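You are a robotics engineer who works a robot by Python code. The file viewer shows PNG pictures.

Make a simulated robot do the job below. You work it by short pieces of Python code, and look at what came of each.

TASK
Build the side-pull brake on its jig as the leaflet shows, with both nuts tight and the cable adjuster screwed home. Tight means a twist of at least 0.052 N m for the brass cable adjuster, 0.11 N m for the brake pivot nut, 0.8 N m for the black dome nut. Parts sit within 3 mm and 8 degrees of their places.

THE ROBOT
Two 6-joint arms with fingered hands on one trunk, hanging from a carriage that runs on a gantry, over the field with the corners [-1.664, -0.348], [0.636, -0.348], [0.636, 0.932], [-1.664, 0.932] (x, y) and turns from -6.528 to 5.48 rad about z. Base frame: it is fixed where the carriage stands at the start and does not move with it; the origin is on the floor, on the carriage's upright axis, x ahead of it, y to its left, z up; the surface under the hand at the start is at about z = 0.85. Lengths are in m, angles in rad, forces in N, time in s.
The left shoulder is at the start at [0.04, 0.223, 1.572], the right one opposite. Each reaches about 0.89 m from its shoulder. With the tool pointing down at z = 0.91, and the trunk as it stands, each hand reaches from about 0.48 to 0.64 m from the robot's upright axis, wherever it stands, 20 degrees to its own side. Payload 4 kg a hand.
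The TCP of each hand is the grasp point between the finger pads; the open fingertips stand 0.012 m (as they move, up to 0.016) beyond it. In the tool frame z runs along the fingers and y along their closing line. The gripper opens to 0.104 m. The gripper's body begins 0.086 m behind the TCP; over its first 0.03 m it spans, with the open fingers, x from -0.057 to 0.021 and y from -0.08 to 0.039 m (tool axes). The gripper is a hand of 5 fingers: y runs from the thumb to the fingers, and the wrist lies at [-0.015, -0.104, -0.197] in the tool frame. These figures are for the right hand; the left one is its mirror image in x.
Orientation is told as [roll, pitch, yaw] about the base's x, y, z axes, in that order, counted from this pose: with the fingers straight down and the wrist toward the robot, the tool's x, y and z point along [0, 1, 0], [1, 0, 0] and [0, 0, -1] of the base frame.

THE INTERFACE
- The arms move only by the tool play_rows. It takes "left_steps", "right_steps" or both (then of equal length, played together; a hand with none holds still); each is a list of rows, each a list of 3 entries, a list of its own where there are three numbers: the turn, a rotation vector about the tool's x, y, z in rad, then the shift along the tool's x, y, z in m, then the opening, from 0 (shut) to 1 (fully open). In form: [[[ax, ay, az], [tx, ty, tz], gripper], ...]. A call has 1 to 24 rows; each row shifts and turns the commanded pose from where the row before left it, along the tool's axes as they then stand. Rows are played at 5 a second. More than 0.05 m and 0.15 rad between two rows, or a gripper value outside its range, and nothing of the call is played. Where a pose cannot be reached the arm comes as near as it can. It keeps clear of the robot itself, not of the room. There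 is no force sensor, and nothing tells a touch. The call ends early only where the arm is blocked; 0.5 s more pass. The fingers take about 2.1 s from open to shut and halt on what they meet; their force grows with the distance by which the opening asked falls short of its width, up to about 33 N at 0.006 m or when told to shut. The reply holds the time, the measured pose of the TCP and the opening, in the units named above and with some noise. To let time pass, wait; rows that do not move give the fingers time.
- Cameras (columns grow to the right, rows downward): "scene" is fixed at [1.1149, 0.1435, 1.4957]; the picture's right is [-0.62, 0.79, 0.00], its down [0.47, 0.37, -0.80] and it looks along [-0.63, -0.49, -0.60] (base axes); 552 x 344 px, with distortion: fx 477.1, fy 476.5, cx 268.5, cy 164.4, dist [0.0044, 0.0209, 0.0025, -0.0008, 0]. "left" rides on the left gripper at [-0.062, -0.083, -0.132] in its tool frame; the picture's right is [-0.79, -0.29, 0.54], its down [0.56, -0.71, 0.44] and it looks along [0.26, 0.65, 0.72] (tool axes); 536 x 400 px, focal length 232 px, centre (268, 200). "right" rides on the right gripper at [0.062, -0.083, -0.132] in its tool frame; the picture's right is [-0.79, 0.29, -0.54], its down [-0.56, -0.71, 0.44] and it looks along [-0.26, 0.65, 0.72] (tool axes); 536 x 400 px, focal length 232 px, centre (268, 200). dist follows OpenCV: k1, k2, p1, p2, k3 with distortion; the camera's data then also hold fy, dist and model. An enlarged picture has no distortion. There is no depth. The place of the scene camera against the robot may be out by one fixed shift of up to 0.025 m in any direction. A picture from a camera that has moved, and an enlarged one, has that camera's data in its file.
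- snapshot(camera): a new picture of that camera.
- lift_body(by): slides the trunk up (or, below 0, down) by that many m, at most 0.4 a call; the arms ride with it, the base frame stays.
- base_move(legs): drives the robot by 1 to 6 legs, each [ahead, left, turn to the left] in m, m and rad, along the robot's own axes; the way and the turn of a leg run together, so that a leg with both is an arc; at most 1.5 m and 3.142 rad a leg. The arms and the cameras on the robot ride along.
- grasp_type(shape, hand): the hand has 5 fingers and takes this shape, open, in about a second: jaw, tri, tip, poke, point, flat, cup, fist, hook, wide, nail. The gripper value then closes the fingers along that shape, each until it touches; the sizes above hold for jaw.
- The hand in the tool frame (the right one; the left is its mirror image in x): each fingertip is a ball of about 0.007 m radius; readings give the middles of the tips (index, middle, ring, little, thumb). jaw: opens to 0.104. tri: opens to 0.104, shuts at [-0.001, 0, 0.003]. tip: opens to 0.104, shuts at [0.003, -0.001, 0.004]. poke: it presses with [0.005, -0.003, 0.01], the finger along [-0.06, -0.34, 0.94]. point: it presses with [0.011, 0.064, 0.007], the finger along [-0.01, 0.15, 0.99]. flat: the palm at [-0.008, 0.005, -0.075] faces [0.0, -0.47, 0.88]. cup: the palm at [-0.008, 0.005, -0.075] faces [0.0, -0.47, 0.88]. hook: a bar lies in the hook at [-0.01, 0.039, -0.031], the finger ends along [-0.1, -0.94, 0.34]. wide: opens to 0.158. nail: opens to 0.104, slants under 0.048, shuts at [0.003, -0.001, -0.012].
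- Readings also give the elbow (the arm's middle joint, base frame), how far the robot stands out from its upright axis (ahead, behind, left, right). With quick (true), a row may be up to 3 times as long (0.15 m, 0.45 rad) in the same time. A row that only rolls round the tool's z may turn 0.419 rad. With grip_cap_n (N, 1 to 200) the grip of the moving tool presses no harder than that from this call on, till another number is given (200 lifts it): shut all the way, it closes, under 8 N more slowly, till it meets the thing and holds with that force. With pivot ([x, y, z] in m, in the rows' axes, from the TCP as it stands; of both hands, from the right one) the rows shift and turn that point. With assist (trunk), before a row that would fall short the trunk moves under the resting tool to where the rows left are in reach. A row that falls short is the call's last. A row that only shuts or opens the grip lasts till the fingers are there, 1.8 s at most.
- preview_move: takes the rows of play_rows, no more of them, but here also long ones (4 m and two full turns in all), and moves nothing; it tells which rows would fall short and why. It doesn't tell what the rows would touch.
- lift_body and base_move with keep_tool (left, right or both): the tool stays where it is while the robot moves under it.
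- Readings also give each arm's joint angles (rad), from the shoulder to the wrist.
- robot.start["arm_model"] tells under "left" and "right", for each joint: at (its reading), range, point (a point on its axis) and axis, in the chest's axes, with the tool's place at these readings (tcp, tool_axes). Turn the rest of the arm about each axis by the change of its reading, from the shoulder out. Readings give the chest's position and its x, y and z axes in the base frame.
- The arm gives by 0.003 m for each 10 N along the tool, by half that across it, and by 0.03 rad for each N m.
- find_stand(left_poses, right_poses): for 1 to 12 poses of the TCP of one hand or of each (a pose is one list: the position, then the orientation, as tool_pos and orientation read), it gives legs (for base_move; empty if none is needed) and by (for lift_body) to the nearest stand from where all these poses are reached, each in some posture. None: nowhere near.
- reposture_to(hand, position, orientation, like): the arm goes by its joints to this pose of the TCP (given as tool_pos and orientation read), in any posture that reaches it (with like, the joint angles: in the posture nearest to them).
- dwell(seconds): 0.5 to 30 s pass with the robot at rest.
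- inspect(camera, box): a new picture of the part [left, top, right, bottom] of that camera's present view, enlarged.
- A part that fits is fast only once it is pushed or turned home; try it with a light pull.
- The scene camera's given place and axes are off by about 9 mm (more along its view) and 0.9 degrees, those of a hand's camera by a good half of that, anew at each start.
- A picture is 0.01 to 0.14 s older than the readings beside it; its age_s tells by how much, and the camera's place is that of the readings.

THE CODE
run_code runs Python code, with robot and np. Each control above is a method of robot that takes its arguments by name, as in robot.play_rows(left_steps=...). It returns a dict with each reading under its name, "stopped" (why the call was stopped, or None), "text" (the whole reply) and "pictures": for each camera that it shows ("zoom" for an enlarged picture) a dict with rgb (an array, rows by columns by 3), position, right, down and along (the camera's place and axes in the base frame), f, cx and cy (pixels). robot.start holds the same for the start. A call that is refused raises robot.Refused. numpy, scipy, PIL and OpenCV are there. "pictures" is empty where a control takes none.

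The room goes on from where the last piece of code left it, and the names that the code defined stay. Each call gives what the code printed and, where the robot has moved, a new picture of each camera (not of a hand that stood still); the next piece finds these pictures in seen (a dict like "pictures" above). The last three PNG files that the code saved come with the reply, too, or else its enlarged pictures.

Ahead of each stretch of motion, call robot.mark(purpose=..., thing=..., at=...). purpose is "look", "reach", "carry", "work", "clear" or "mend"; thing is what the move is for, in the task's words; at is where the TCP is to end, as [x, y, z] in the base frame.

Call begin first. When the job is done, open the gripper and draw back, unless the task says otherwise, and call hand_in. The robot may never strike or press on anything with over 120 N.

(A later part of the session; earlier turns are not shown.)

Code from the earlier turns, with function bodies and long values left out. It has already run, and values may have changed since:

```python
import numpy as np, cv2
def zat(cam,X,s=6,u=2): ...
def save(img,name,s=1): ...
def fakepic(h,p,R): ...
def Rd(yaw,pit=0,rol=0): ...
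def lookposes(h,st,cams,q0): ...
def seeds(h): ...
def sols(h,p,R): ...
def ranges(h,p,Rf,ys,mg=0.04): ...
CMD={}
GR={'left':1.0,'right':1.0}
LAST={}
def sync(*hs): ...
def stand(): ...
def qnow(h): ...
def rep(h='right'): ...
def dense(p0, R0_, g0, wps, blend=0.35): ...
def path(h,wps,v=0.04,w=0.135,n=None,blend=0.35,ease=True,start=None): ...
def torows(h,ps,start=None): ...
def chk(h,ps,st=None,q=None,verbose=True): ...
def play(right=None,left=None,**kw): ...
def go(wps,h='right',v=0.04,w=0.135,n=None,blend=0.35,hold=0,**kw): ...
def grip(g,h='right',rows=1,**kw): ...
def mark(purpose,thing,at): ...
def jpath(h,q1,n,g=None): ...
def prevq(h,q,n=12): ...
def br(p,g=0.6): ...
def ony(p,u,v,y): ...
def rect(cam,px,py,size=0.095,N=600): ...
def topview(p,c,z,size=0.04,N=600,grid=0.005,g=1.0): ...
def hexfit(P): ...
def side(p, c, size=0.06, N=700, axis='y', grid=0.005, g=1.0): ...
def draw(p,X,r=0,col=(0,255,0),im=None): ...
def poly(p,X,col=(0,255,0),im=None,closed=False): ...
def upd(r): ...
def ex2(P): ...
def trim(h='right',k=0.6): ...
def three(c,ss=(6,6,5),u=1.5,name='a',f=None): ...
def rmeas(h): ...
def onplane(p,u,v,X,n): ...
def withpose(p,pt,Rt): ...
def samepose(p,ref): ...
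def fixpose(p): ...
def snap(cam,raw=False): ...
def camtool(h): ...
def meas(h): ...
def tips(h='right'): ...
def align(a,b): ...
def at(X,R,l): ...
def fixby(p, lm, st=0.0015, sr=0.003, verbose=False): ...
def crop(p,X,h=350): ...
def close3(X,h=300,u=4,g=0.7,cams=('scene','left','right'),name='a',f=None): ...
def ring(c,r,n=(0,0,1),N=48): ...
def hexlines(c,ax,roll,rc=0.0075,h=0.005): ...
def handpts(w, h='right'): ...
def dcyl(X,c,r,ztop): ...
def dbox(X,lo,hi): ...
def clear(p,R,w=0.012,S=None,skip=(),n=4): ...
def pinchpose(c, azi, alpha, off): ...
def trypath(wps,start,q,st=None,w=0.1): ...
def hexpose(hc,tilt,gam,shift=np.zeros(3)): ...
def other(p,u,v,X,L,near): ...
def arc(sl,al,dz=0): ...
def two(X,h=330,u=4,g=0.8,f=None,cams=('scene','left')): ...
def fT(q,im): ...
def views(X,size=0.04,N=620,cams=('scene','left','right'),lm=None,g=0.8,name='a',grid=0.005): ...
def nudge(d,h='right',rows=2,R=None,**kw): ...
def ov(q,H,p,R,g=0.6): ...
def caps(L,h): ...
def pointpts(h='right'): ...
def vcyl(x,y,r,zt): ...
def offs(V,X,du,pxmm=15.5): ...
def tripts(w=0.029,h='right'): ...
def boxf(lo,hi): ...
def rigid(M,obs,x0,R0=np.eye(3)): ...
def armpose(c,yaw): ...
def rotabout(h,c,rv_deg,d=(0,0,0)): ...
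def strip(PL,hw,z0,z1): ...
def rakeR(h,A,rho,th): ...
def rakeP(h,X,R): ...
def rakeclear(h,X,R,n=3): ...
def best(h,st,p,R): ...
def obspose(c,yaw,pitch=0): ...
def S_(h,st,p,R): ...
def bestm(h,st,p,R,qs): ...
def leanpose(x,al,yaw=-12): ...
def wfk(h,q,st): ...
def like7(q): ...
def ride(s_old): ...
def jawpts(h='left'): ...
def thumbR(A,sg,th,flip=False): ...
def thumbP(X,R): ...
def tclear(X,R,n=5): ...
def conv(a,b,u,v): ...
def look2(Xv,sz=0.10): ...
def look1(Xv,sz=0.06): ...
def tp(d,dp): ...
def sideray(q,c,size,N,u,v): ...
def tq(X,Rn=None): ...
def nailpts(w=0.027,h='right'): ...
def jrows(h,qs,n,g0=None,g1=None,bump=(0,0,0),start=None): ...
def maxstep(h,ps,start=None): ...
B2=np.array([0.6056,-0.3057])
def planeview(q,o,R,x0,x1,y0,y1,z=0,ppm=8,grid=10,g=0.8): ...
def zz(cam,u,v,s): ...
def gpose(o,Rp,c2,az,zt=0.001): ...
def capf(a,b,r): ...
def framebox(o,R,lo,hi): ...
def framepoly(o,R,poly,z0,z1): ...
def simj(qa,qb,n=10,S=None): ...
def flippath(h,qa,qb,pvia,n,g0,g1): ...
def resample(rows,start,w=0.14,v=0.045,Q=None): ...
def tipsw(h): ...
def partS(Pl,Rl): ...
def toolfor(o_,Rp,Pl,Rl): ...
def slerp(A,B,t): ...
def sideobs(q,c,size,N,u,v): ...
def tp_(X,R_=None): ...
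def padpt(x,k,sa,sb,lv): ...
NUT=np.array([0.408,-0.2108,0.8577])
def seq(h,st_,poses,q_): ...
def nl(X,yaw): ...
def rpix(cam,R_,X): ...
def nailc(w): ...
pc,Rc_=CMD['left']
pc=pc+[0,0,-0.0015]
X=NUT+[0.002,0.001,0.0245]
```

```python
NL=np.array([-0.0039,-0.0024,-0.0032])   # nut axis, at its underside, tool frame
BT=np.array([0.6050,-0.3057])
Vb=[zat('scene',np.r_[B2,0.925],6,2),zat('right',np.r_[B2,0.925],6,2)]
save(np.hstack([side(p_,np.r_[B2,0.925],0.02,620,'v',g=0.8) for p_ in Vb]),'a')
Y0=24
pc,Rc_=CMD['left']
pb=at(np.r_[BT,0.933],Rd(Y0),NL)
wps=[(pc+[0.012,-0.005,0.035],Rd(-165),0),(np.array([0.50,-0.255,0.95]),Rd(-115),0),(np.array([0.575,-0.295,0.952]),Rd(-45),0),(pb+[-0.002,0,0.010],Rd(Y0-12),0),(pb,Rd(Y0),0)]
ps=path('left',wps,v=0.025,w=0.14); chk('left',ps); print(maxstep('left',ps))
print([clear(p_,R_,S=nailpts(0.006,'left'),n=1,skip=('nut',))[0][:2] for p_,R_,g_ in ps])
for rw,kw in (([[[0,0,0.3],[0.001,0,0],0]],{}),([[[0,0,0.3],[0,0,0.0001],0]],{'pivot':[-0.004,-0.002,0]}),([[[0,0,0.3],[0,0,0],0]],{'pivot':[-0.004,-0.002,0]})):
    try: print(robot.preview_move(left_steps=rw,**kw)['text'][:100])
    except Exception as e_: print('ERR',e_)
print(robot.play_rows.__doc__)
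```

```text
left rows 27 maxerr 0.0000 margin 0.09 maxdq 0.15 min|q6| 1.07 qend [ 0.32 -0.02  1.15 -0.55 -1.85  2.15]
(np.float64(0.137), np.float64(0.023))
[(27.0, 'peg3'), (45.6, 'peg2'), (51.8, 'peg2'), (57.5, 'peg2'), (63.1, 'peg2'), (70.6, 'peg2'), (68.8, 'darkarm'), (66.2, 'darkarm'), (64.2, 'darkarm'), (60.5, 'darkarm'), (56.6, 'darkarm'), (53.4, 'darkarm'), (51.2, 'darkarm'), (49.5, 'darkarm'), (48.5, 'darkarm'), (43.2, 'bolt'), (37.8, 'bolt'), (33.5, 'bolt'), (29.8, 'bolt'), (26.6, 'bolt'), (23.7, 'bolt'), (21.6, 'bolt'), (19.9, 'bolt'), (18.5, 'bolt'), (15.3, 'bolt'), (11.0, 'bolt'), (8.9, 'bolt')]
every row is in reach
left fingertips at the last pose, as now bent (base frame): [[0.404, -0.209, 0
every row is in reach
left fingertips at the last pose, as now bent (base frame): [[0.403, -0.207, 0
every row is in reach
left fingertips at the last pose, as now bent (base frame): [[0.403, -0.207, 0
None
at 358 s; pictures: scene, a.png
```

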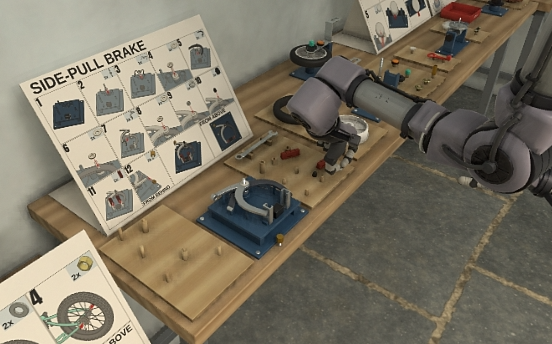

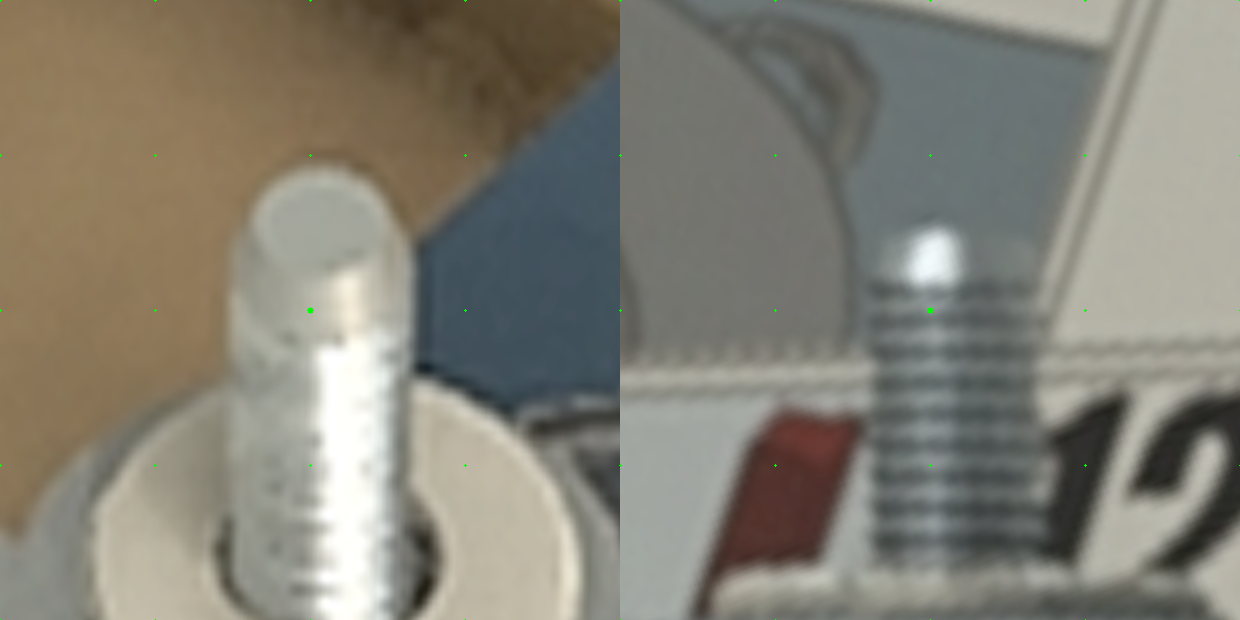

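```python
BT=np.array([0.6049,-0.3058])
play(left=ps[:13]); play(left=ps[13:])
X=np.r_[BT,0.930]
V=views(X,size=0.03)
```

```text
left t=361.4 pos [ 0.5388 -0.2766  0.9521] rpy [  0.1   0.1 -78.7] w 0.0048 err mm [-0.3 -0.7  1.1] deg [ 0.12 -0.11 -0.18] q [-0.16 -0.07  1.84 -0.32 -1.09  0.43] zc 1.473
left t=364.7 pos [ 0.6063 -0.3019  0.9289] rpy [ 0.2 -0.  24. ] w 0.0037 err mm [ 0.7 -0.8 -0.9] deg [ 0.2   0.09 -0.05] q [ 0.32 -0.02  1.15 -0.55 -1.85  2.15] zc 1.473
at 365 s; pictures: scene, left, a.png
```

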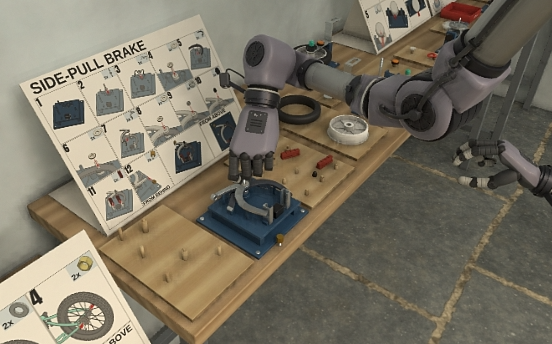

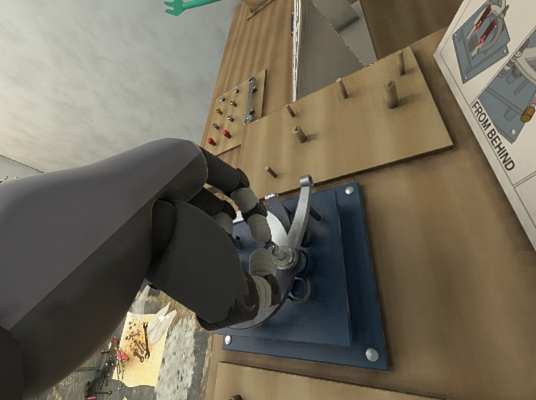

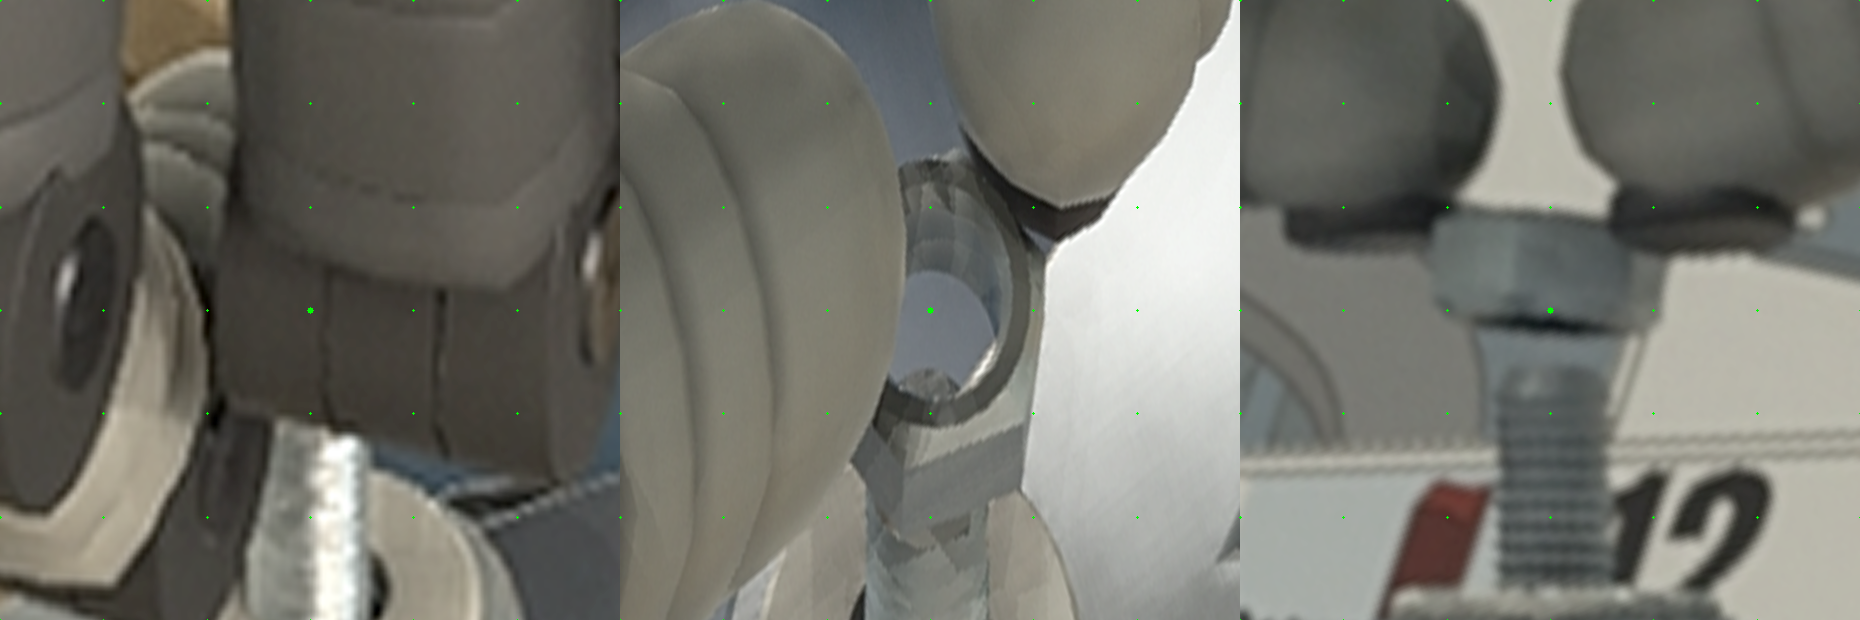

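```python
pc,Rc_=CMD['left']
play(left=[(pc+np.array(d)*0.001,Rc_,0) for d in ((-0.5,0.3,-1.5),(-0.6,0.5,-3.3),(-0.6,0.5,-4.8))])
X=np.r_[BT,0.928]
V=views(X,size=0.03); print(LAST['left_width'])
```

```text
left t=365.7 pos [ 0.6058 -0.3022  0.924 ] rpy [ 0.2  0.1 23.8] w 0.004 err mm [ 0.8 -1.6 -1. ] deg [ 0.17  0.16 -0.2 ] q [ 0.32 -0.02  1.13 -0.55 -1.83  2.15] zc 1.473
0.004
at 366 s; pictures: scene, left, a.png
```

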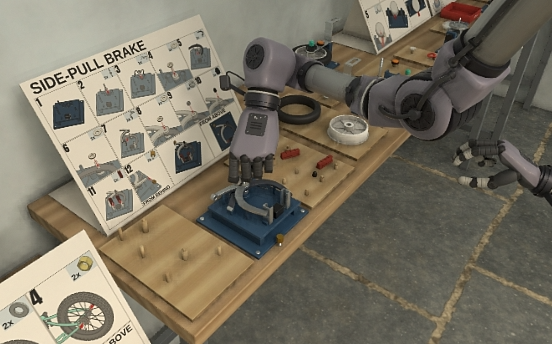

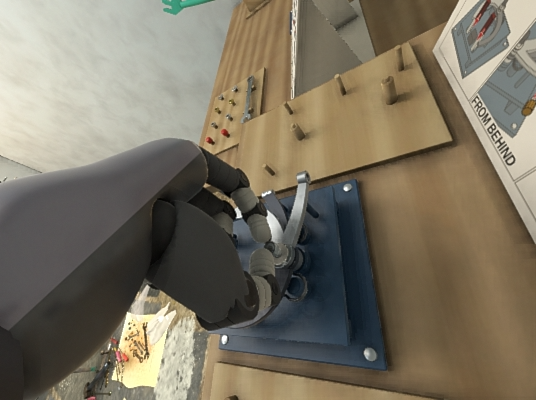

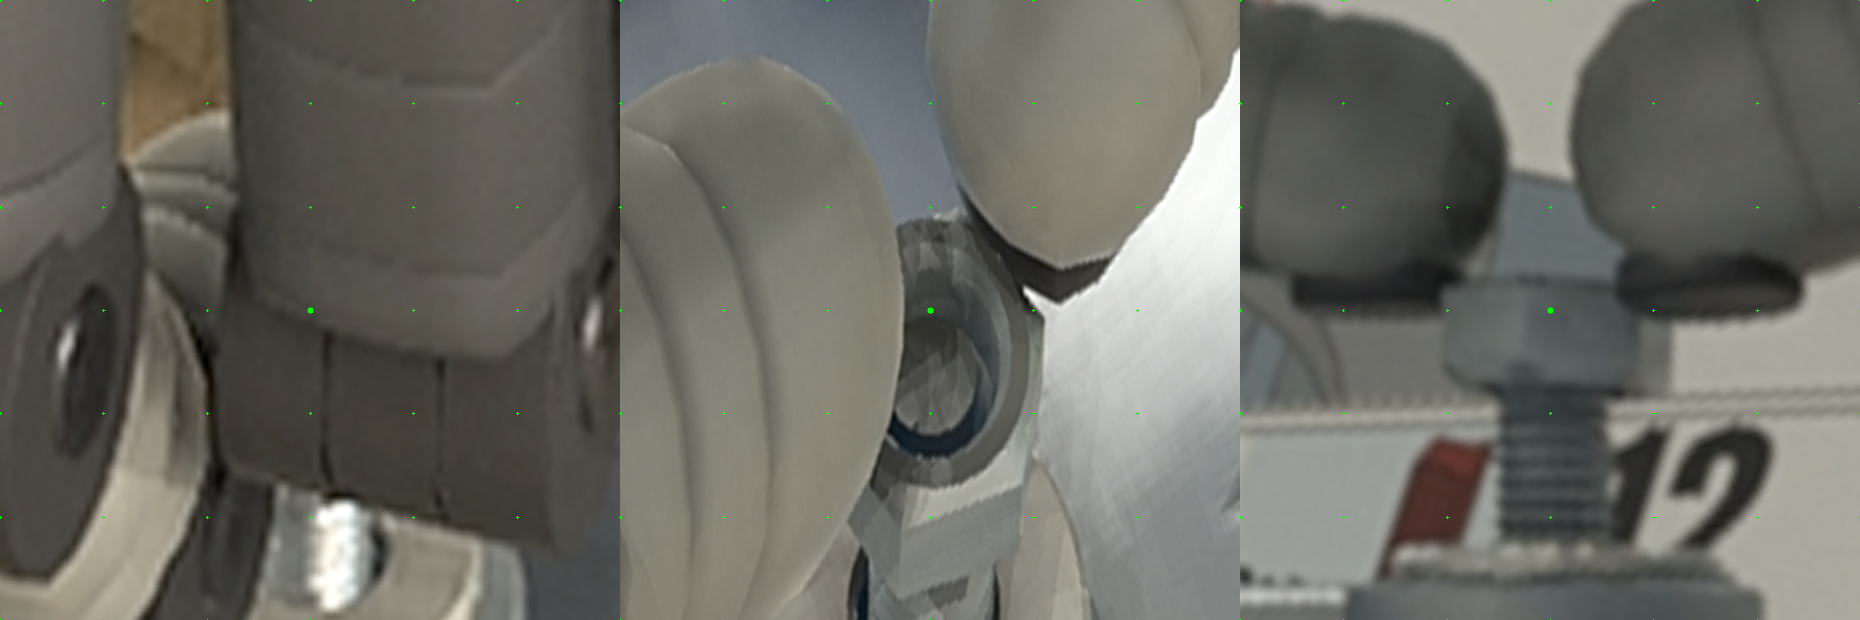

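```python
NA=np.array([-0.0034,-0.0024,0.0]); BIAS=np.array([-0.0003,0.0012])
def npose(yaw,z,ax=None): R_=Rd(yaw); return at(np.r_[BT+BIAS,z],R_,NA if ax is None else ax),R_
def turn(y0,y1,z0,z1,g,step=8.3,ax=None,ease=True):
    n=int(np.ceil(abs(y1-y0)/step*(1.12 if ease else 1))); t=np.linspace(0,1,n+1)
    if ease:
        v=np.minimum(1,np.minimum(np.arange(1,n+1),np.arange(n,0,-1))/2.0+0.05); t=np.r_[0,np.cumsum(v)]/v.sum()
    return [(*npose(y0+(y1-y0)*a,z0+(z1-z0)*a,ax),g) for a in t[1:]]
zc=CMD['left'][0][2]
mark('work','brake pivot nut',npose(-215,zc-0.002)[0])
rows=[(*npose(22,zc-0.001),0)]+turn(22,-52,zc-0.001,zc-0.0015,0); print(maxstep('left',rows))
play(left=rows)
V=views(X,size=0.03); print(LAST['left_width'])
```

```text
(np.float64(0.142), np.float64(0.001))
left t=368.4 pos [ 0.6089 -0.3067  0.9224] rpy [  0.    0.  -52.1] w 0.0 err mm [ 0.1 -2.3 -1.1] deg [ 0.03 -0.   -0.08] q [-0.05  0.05  1.59 -0.48 -1.14  0.99] zc 1.473
0.0
at 368 s; pictures: scene, left, a.png
```

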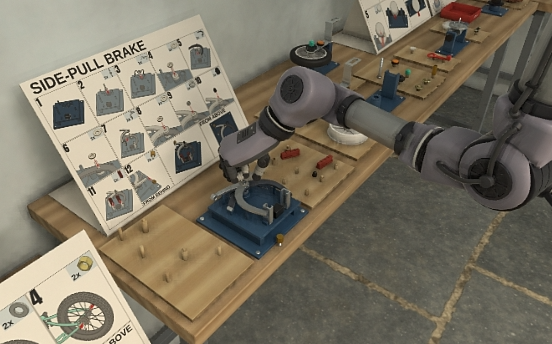

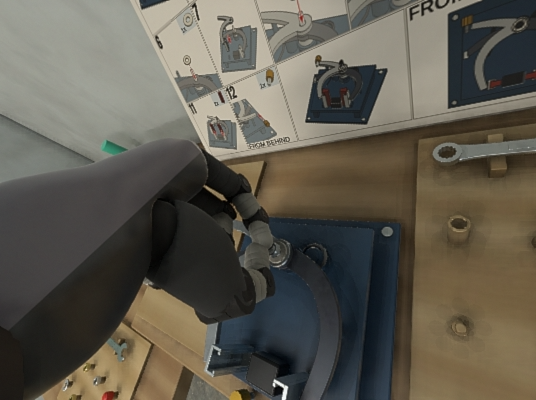

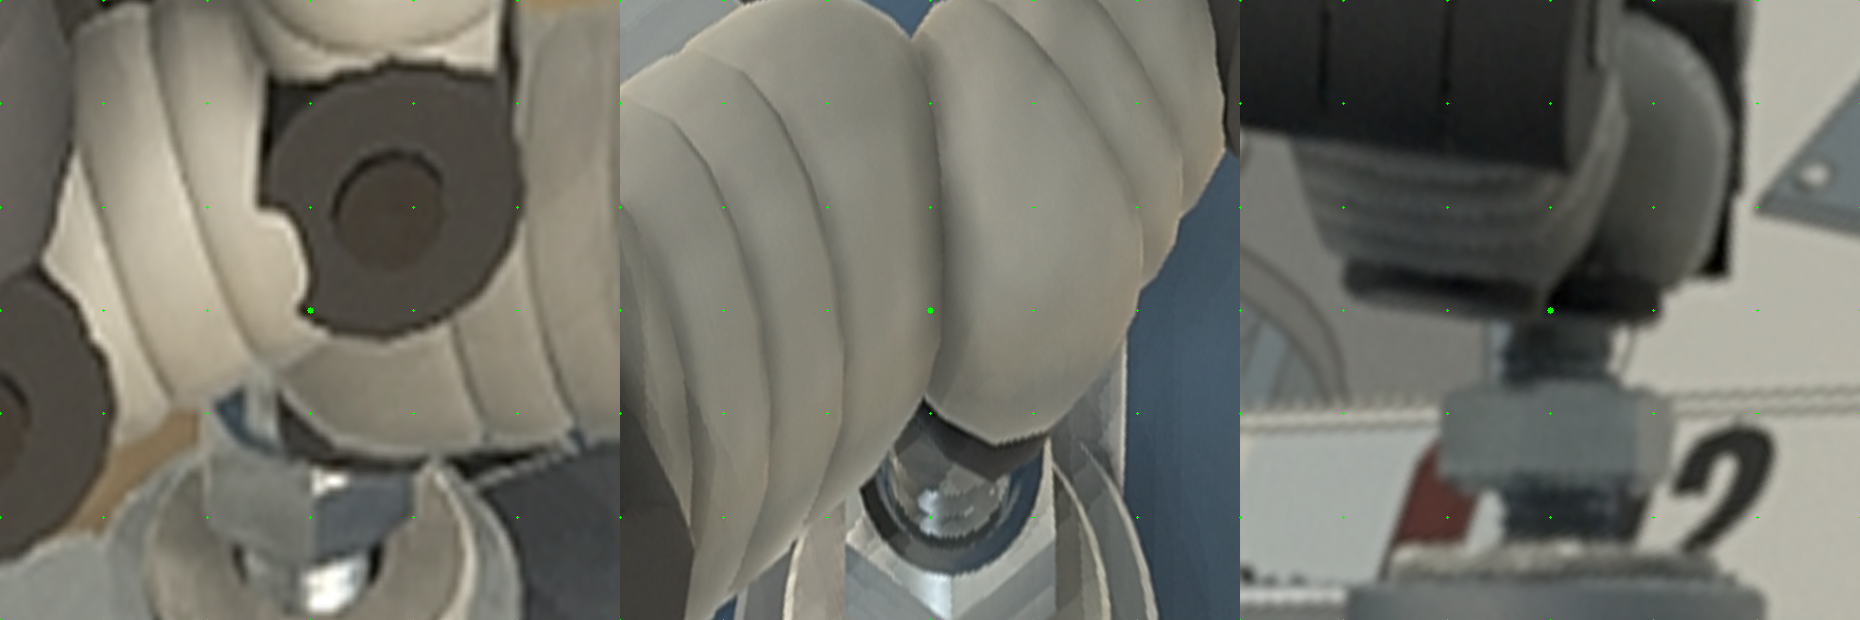

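```python
pc,Rc_=CMD['left']
NT=np.array([-0.0035,0.0,0.0])
top_=npose(5,0.950,NT)
mark('reach','brake pivot nut',npose(24,0.9275,NT)[0])
ps=path('left',[(pc+[0,0,0.008],Rc_,0.1),(npose(-30,0.944,NT)[0],Rd(-35),0.3),(*top_,0.5)],v=0.02,w=0.14); chk('left',ps)
play(left=ps)
upd(robot.grasp_type(shape='tip',hand='left')); GR['left']=1.0
X=np.r_[BT,0.922]
V=views(X,size=0.03)
save(np.hstack([topview(V[0],X,0.9240,0.02,500,g=0.8),topview(V[1],X,0.9240,0.02,500,g=0.8)]),'b')
```

```text
left rows 9 maxerr 0.0000 margin 0.13 maxdq 0.12 min|q6| 1.18 qend [ 0.21 -0.04  1.35 -0.67 -1.74  1.81]
left t=370.7 pos [ 0.6051 -0.3028  0.9496] rpy [0.  0.1 4.8] w 0.0403 err mm [ 0.8 -1.7 -0.4] deg [ 0.04  0.06 -0.18] q [ 0.21 -0.04  1.35 -0.66 -1.74  1.82] zc 1.473
at 374 s; pictures: scene, left, a.png, b.png
```

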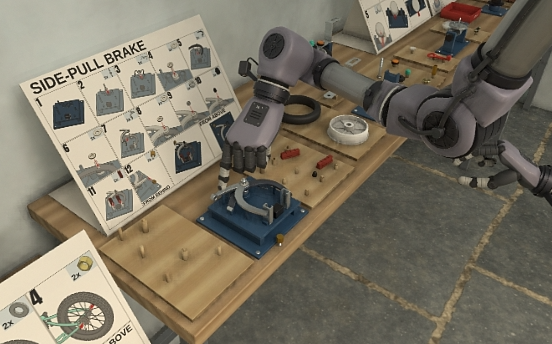

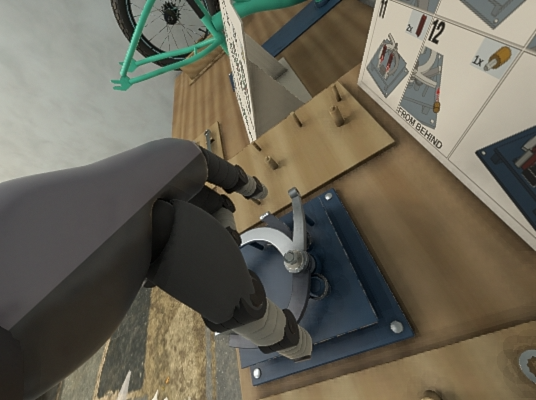

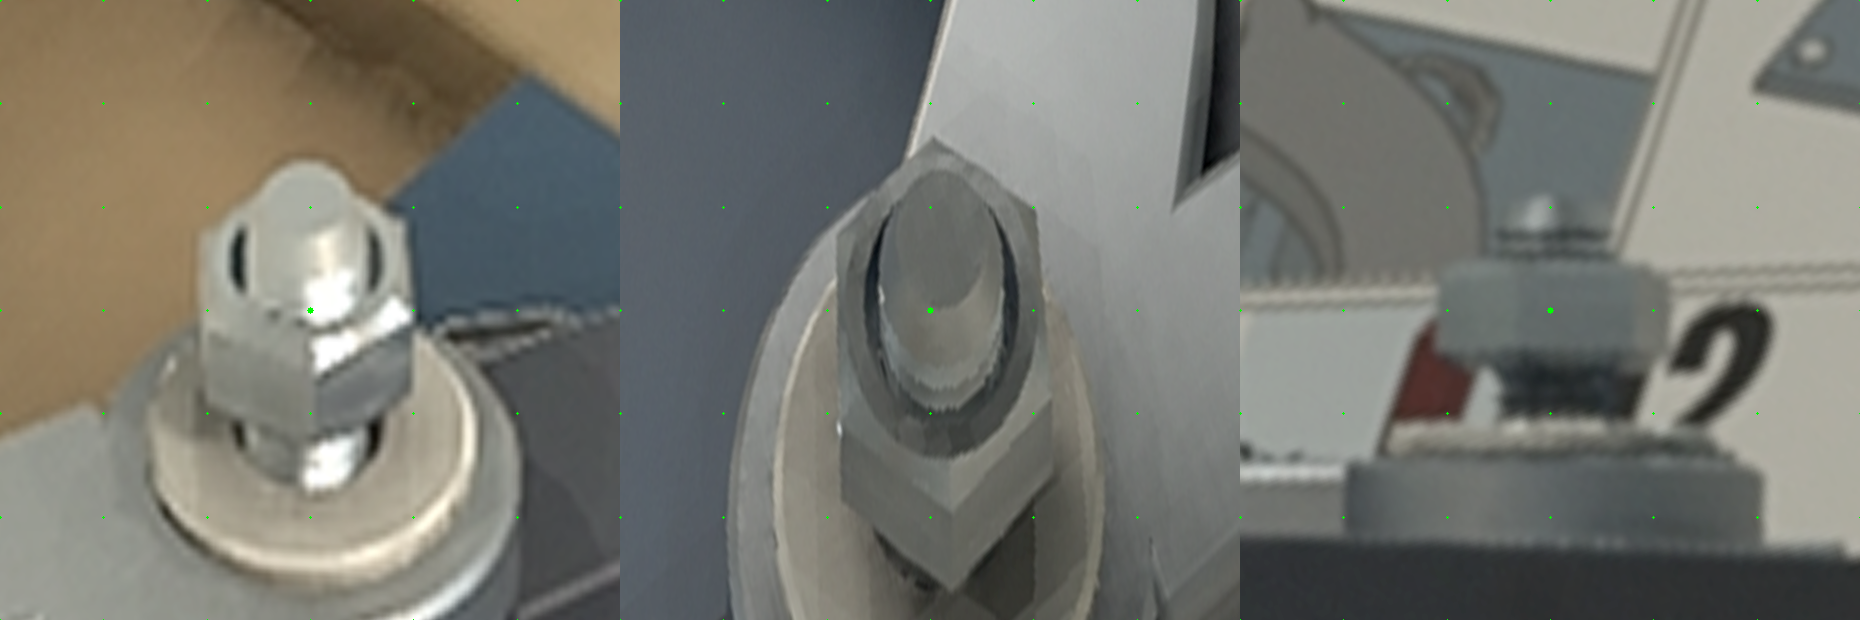

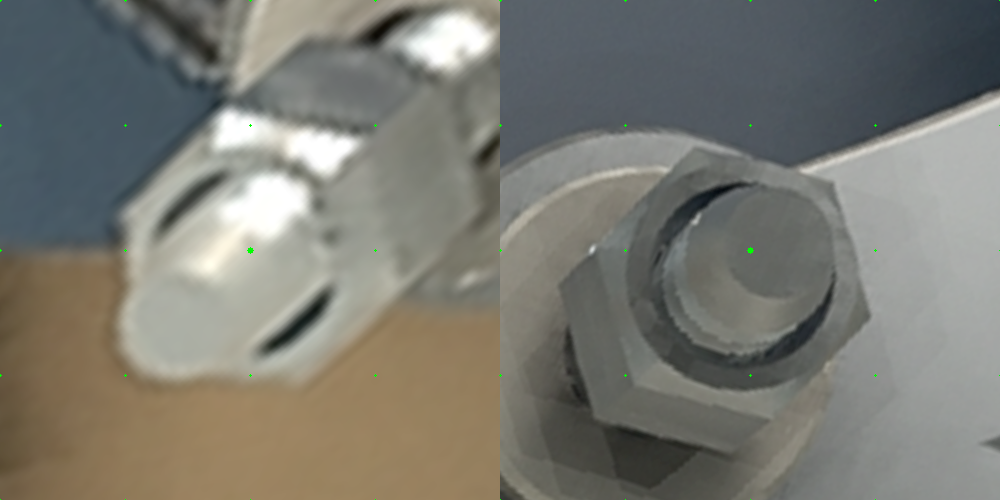

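```python
ps=[(*npose(8,0.949,NT),0.7),(*npose(13,0.948,NT),0.45),(*npose(18,0.946,NT),0.25)]+[(*npose(y,z,NT),0.16) for y,z in ((22,0.944),(25,0.942),(27,0.940),(29,0.937),(30,0.934),(30,0.931),(30,0.929))]
chk('left',ps)
play(left=ps,grip_cap_n=8)
X=np.r_[BT,0.923]
V=views(X,size=0.04); print(LAST['left_fingertips'])
```

```text
left rows 10 maxerr 0.0000 margin 0.10 maxdq 0.08 min|q6| 1.77 qend [ 0.35 -0.02  1.11 -0.51 -1.89  2.25]
left t=378.6 pos [ 0.6052 -0.3027  0.9276] rpy [ 0.2 -0.1 30. ] w 0.0176 err mm [ 2.4 -1.2 -1.4] deg [0.19 0.02 0.02] q [ 0.36 -0.01  1.1  -0.5  -1.88  2.25] zc 1.473
[[-0.0068, 0.0131, 0.004], [0.0098, -0.0041, -0.0472], [0.0261, -0.007, -0.0552], [0.0419, -0.0099, -0.0626], [0.0001, -0.0162, 0.0027]]
at 379 s; pictures: scene, left, a.png
```

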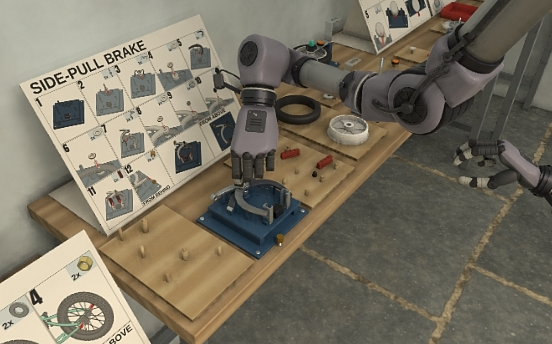

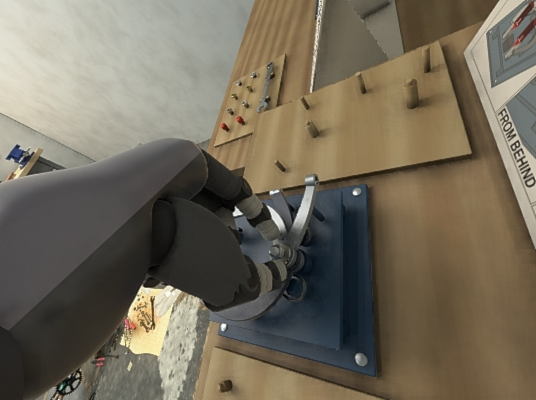

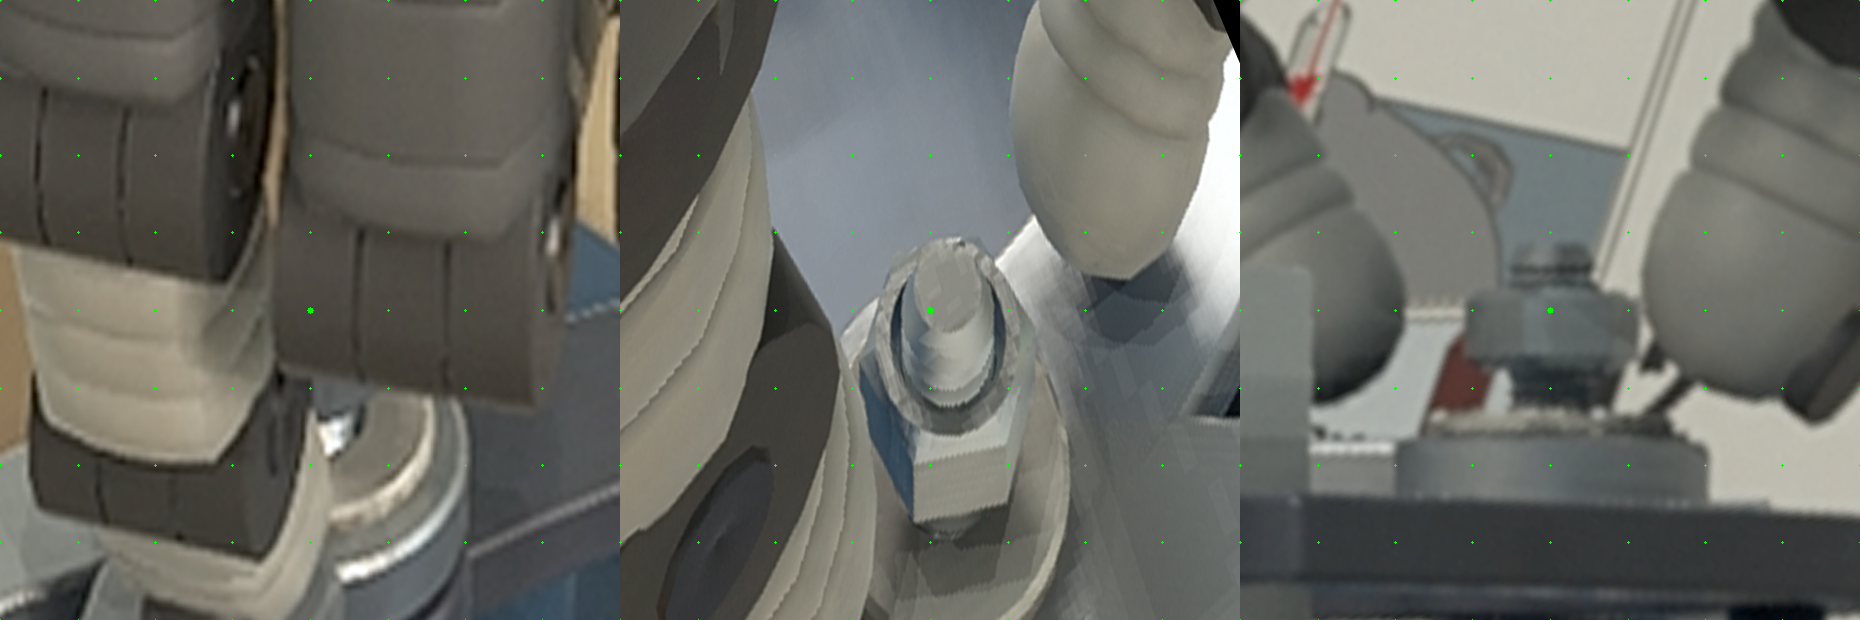

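```python
BIAS=np.array([-0.0006,0.0002])
mark('work','brake pivot nut',npose(-210,0.928,NT)[0])
zt=0.9283
rows=[(*npose(29,zt,NT),0.1)]+[(*npose(29,zt,NT),0)]*2+turn(29,-61,zt,zt-0.0003,0,ax=NT)
play(left=rows,grip_cap_n=8)
V=views(X,size=0.04); print(LAST['left_width'],LAST['left_fingertips'])
```

```text
left t=382.9 pos [ 0.6083 -0.3077  0.9327] rpy [ -0.3  -0.1 -61. ] w 0.0085 err mm [ 0.9 -3.8  4.7] deg [-0.22  0.2   0.03] q [-0.08  0.08  1.66 -0.37 -1.1   0.83] zc 1.4731
0.0085 [[-0.0057, 0.0066, 0.0025], [0.0098, -0.0045, -0.0539], [0.0272, -0.0062, -0.0624], [0.0435, -0.0079, -0.067], [0.0009, -0.0079, 0.0023]]
at 383 s; pictures: scene, left, a.png
```

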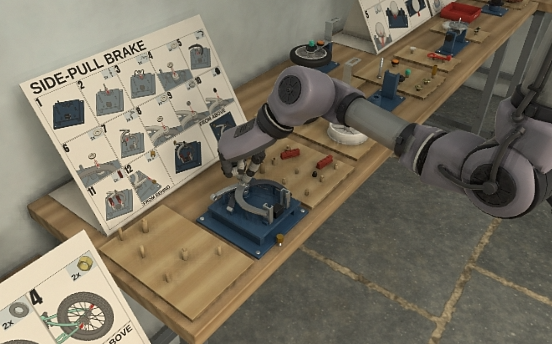

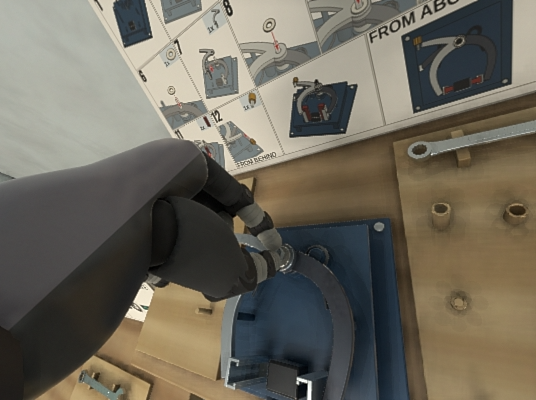

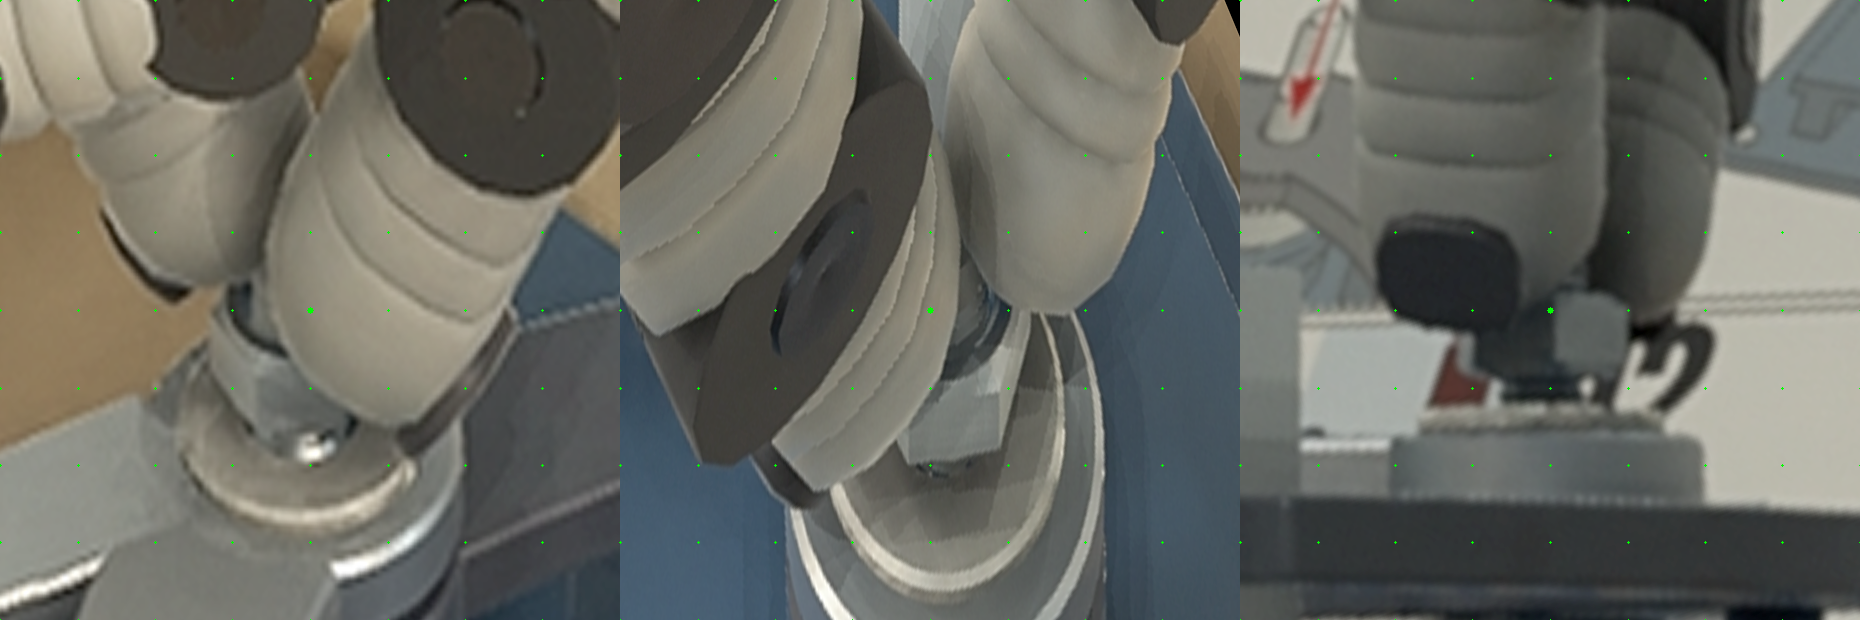

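```python
BIAS=np.array([-0.0006,0.0014])
rows=[(*npose(-61,zt,NT),0.15)]*2
play(left=rows)
V=views(X,size=0.04,name='b')
play(left=[(*npose(-61,zt-0.0005,NT),0)]*4,grip_cap_n=3)
V=views(X,size=0.04); print(LAST['left_width'],LAST['left_fingertips'])
```

```text
left t=384.1 pos [ 0.6075 -0.3051  0.9293] rpy [ -0.2   0.  -60.9] w 0.0119 err mm [ 0.2 -2.4  1. ] deg [-0.11  0.2   0.07] q [-0.09  0.08  1.66 -0.38 -1.1   0.83] zc 1.4739
left t=386.0 pos [ 0.609  -0.3083  0.9333] rpy [ -0.4  -0.3 -60.9] w 0.0001 err mm [ 1.6 -5.6  5.5] deg [-0.42  0.17  0.08] q [-0.09  0.08  1.67 -0.38 -1.1   0.83] zc 1.474
0.0001 [[-0.0068, 0.007, 0.0048], [0.0099, -0.0044, -0.0533], [0.026, -0.0054, -0.0597], [0.0426, -0.0094, -0.0661], [0.0025, -0.009, 0.0028]]
at 386 s; pictures: scene, left, b.png, a.png
```

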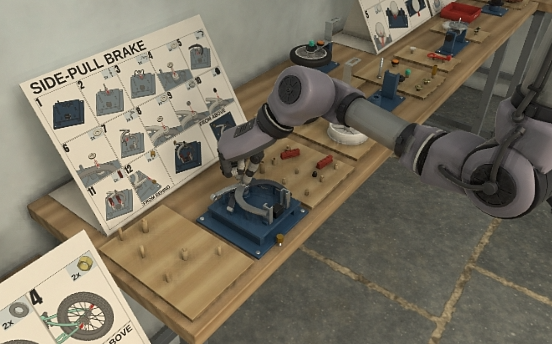

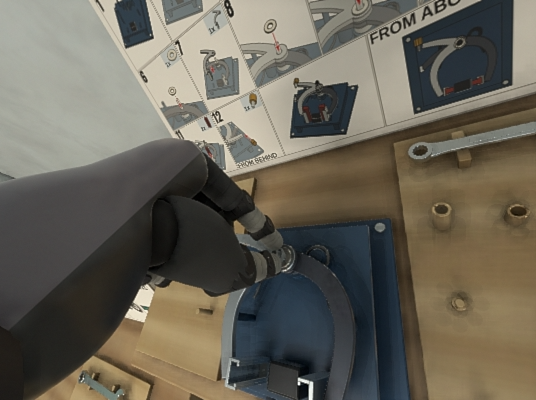

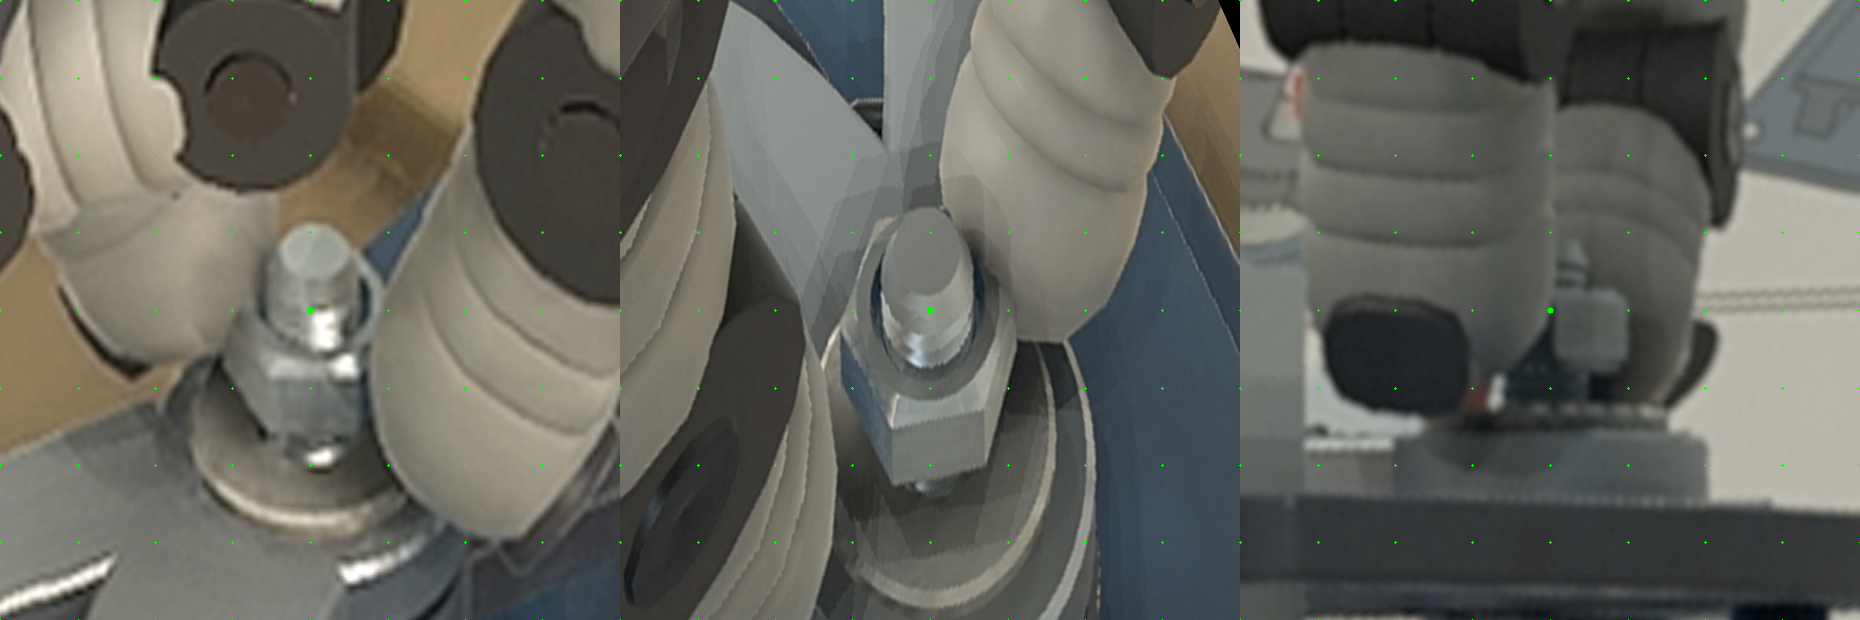

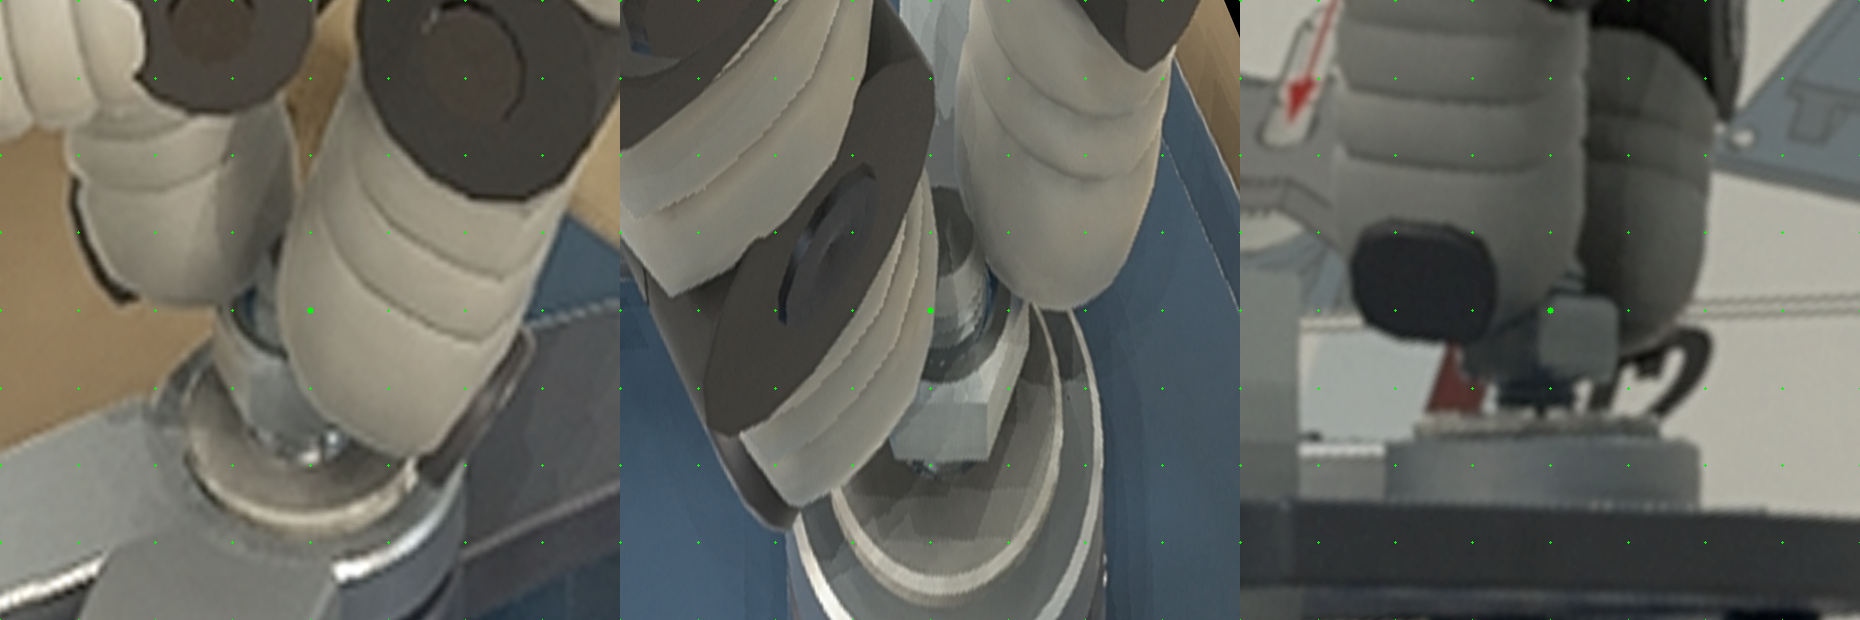

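```python
BIAS=np.array([-0.0006,0.0008])
zt=0.9270
rows=[(*npose(-63,zt+0.001,NT),0.16),(*npose(-65,zt,NT),0.16),(*npose(-66,zt,NT),0.16),(*npose(-66,zt,NT),0.08)]
play(left=rows,grip_cap_n=200)
V=views(X,size=0.04); print(LAST['left_width'],LAST['left_fingertips'])
```

```text
left t=388.5 pos [ 0.6084 -0.31    0.9308] rpy [ -0.1  -0.5 -66.4] w 0.0082 err mm [ 0.9 -6.4  3.8] deg [-0.48 -0.11 -0.42] q [-0.1   0.11  1.68 -0.31 -1.06  0.73] zc 1.4726
0.0082 [[-0.0065, 0.0005, 0.0], [0.0099, -0.003, -0.053], [0.0263, -0.0073, -0.0601], [0.0426, -0.0094, -0.0661], [0.0068, 0.0036, -0.0043]]
at 389 s; pictures: scene, left, a.png
```

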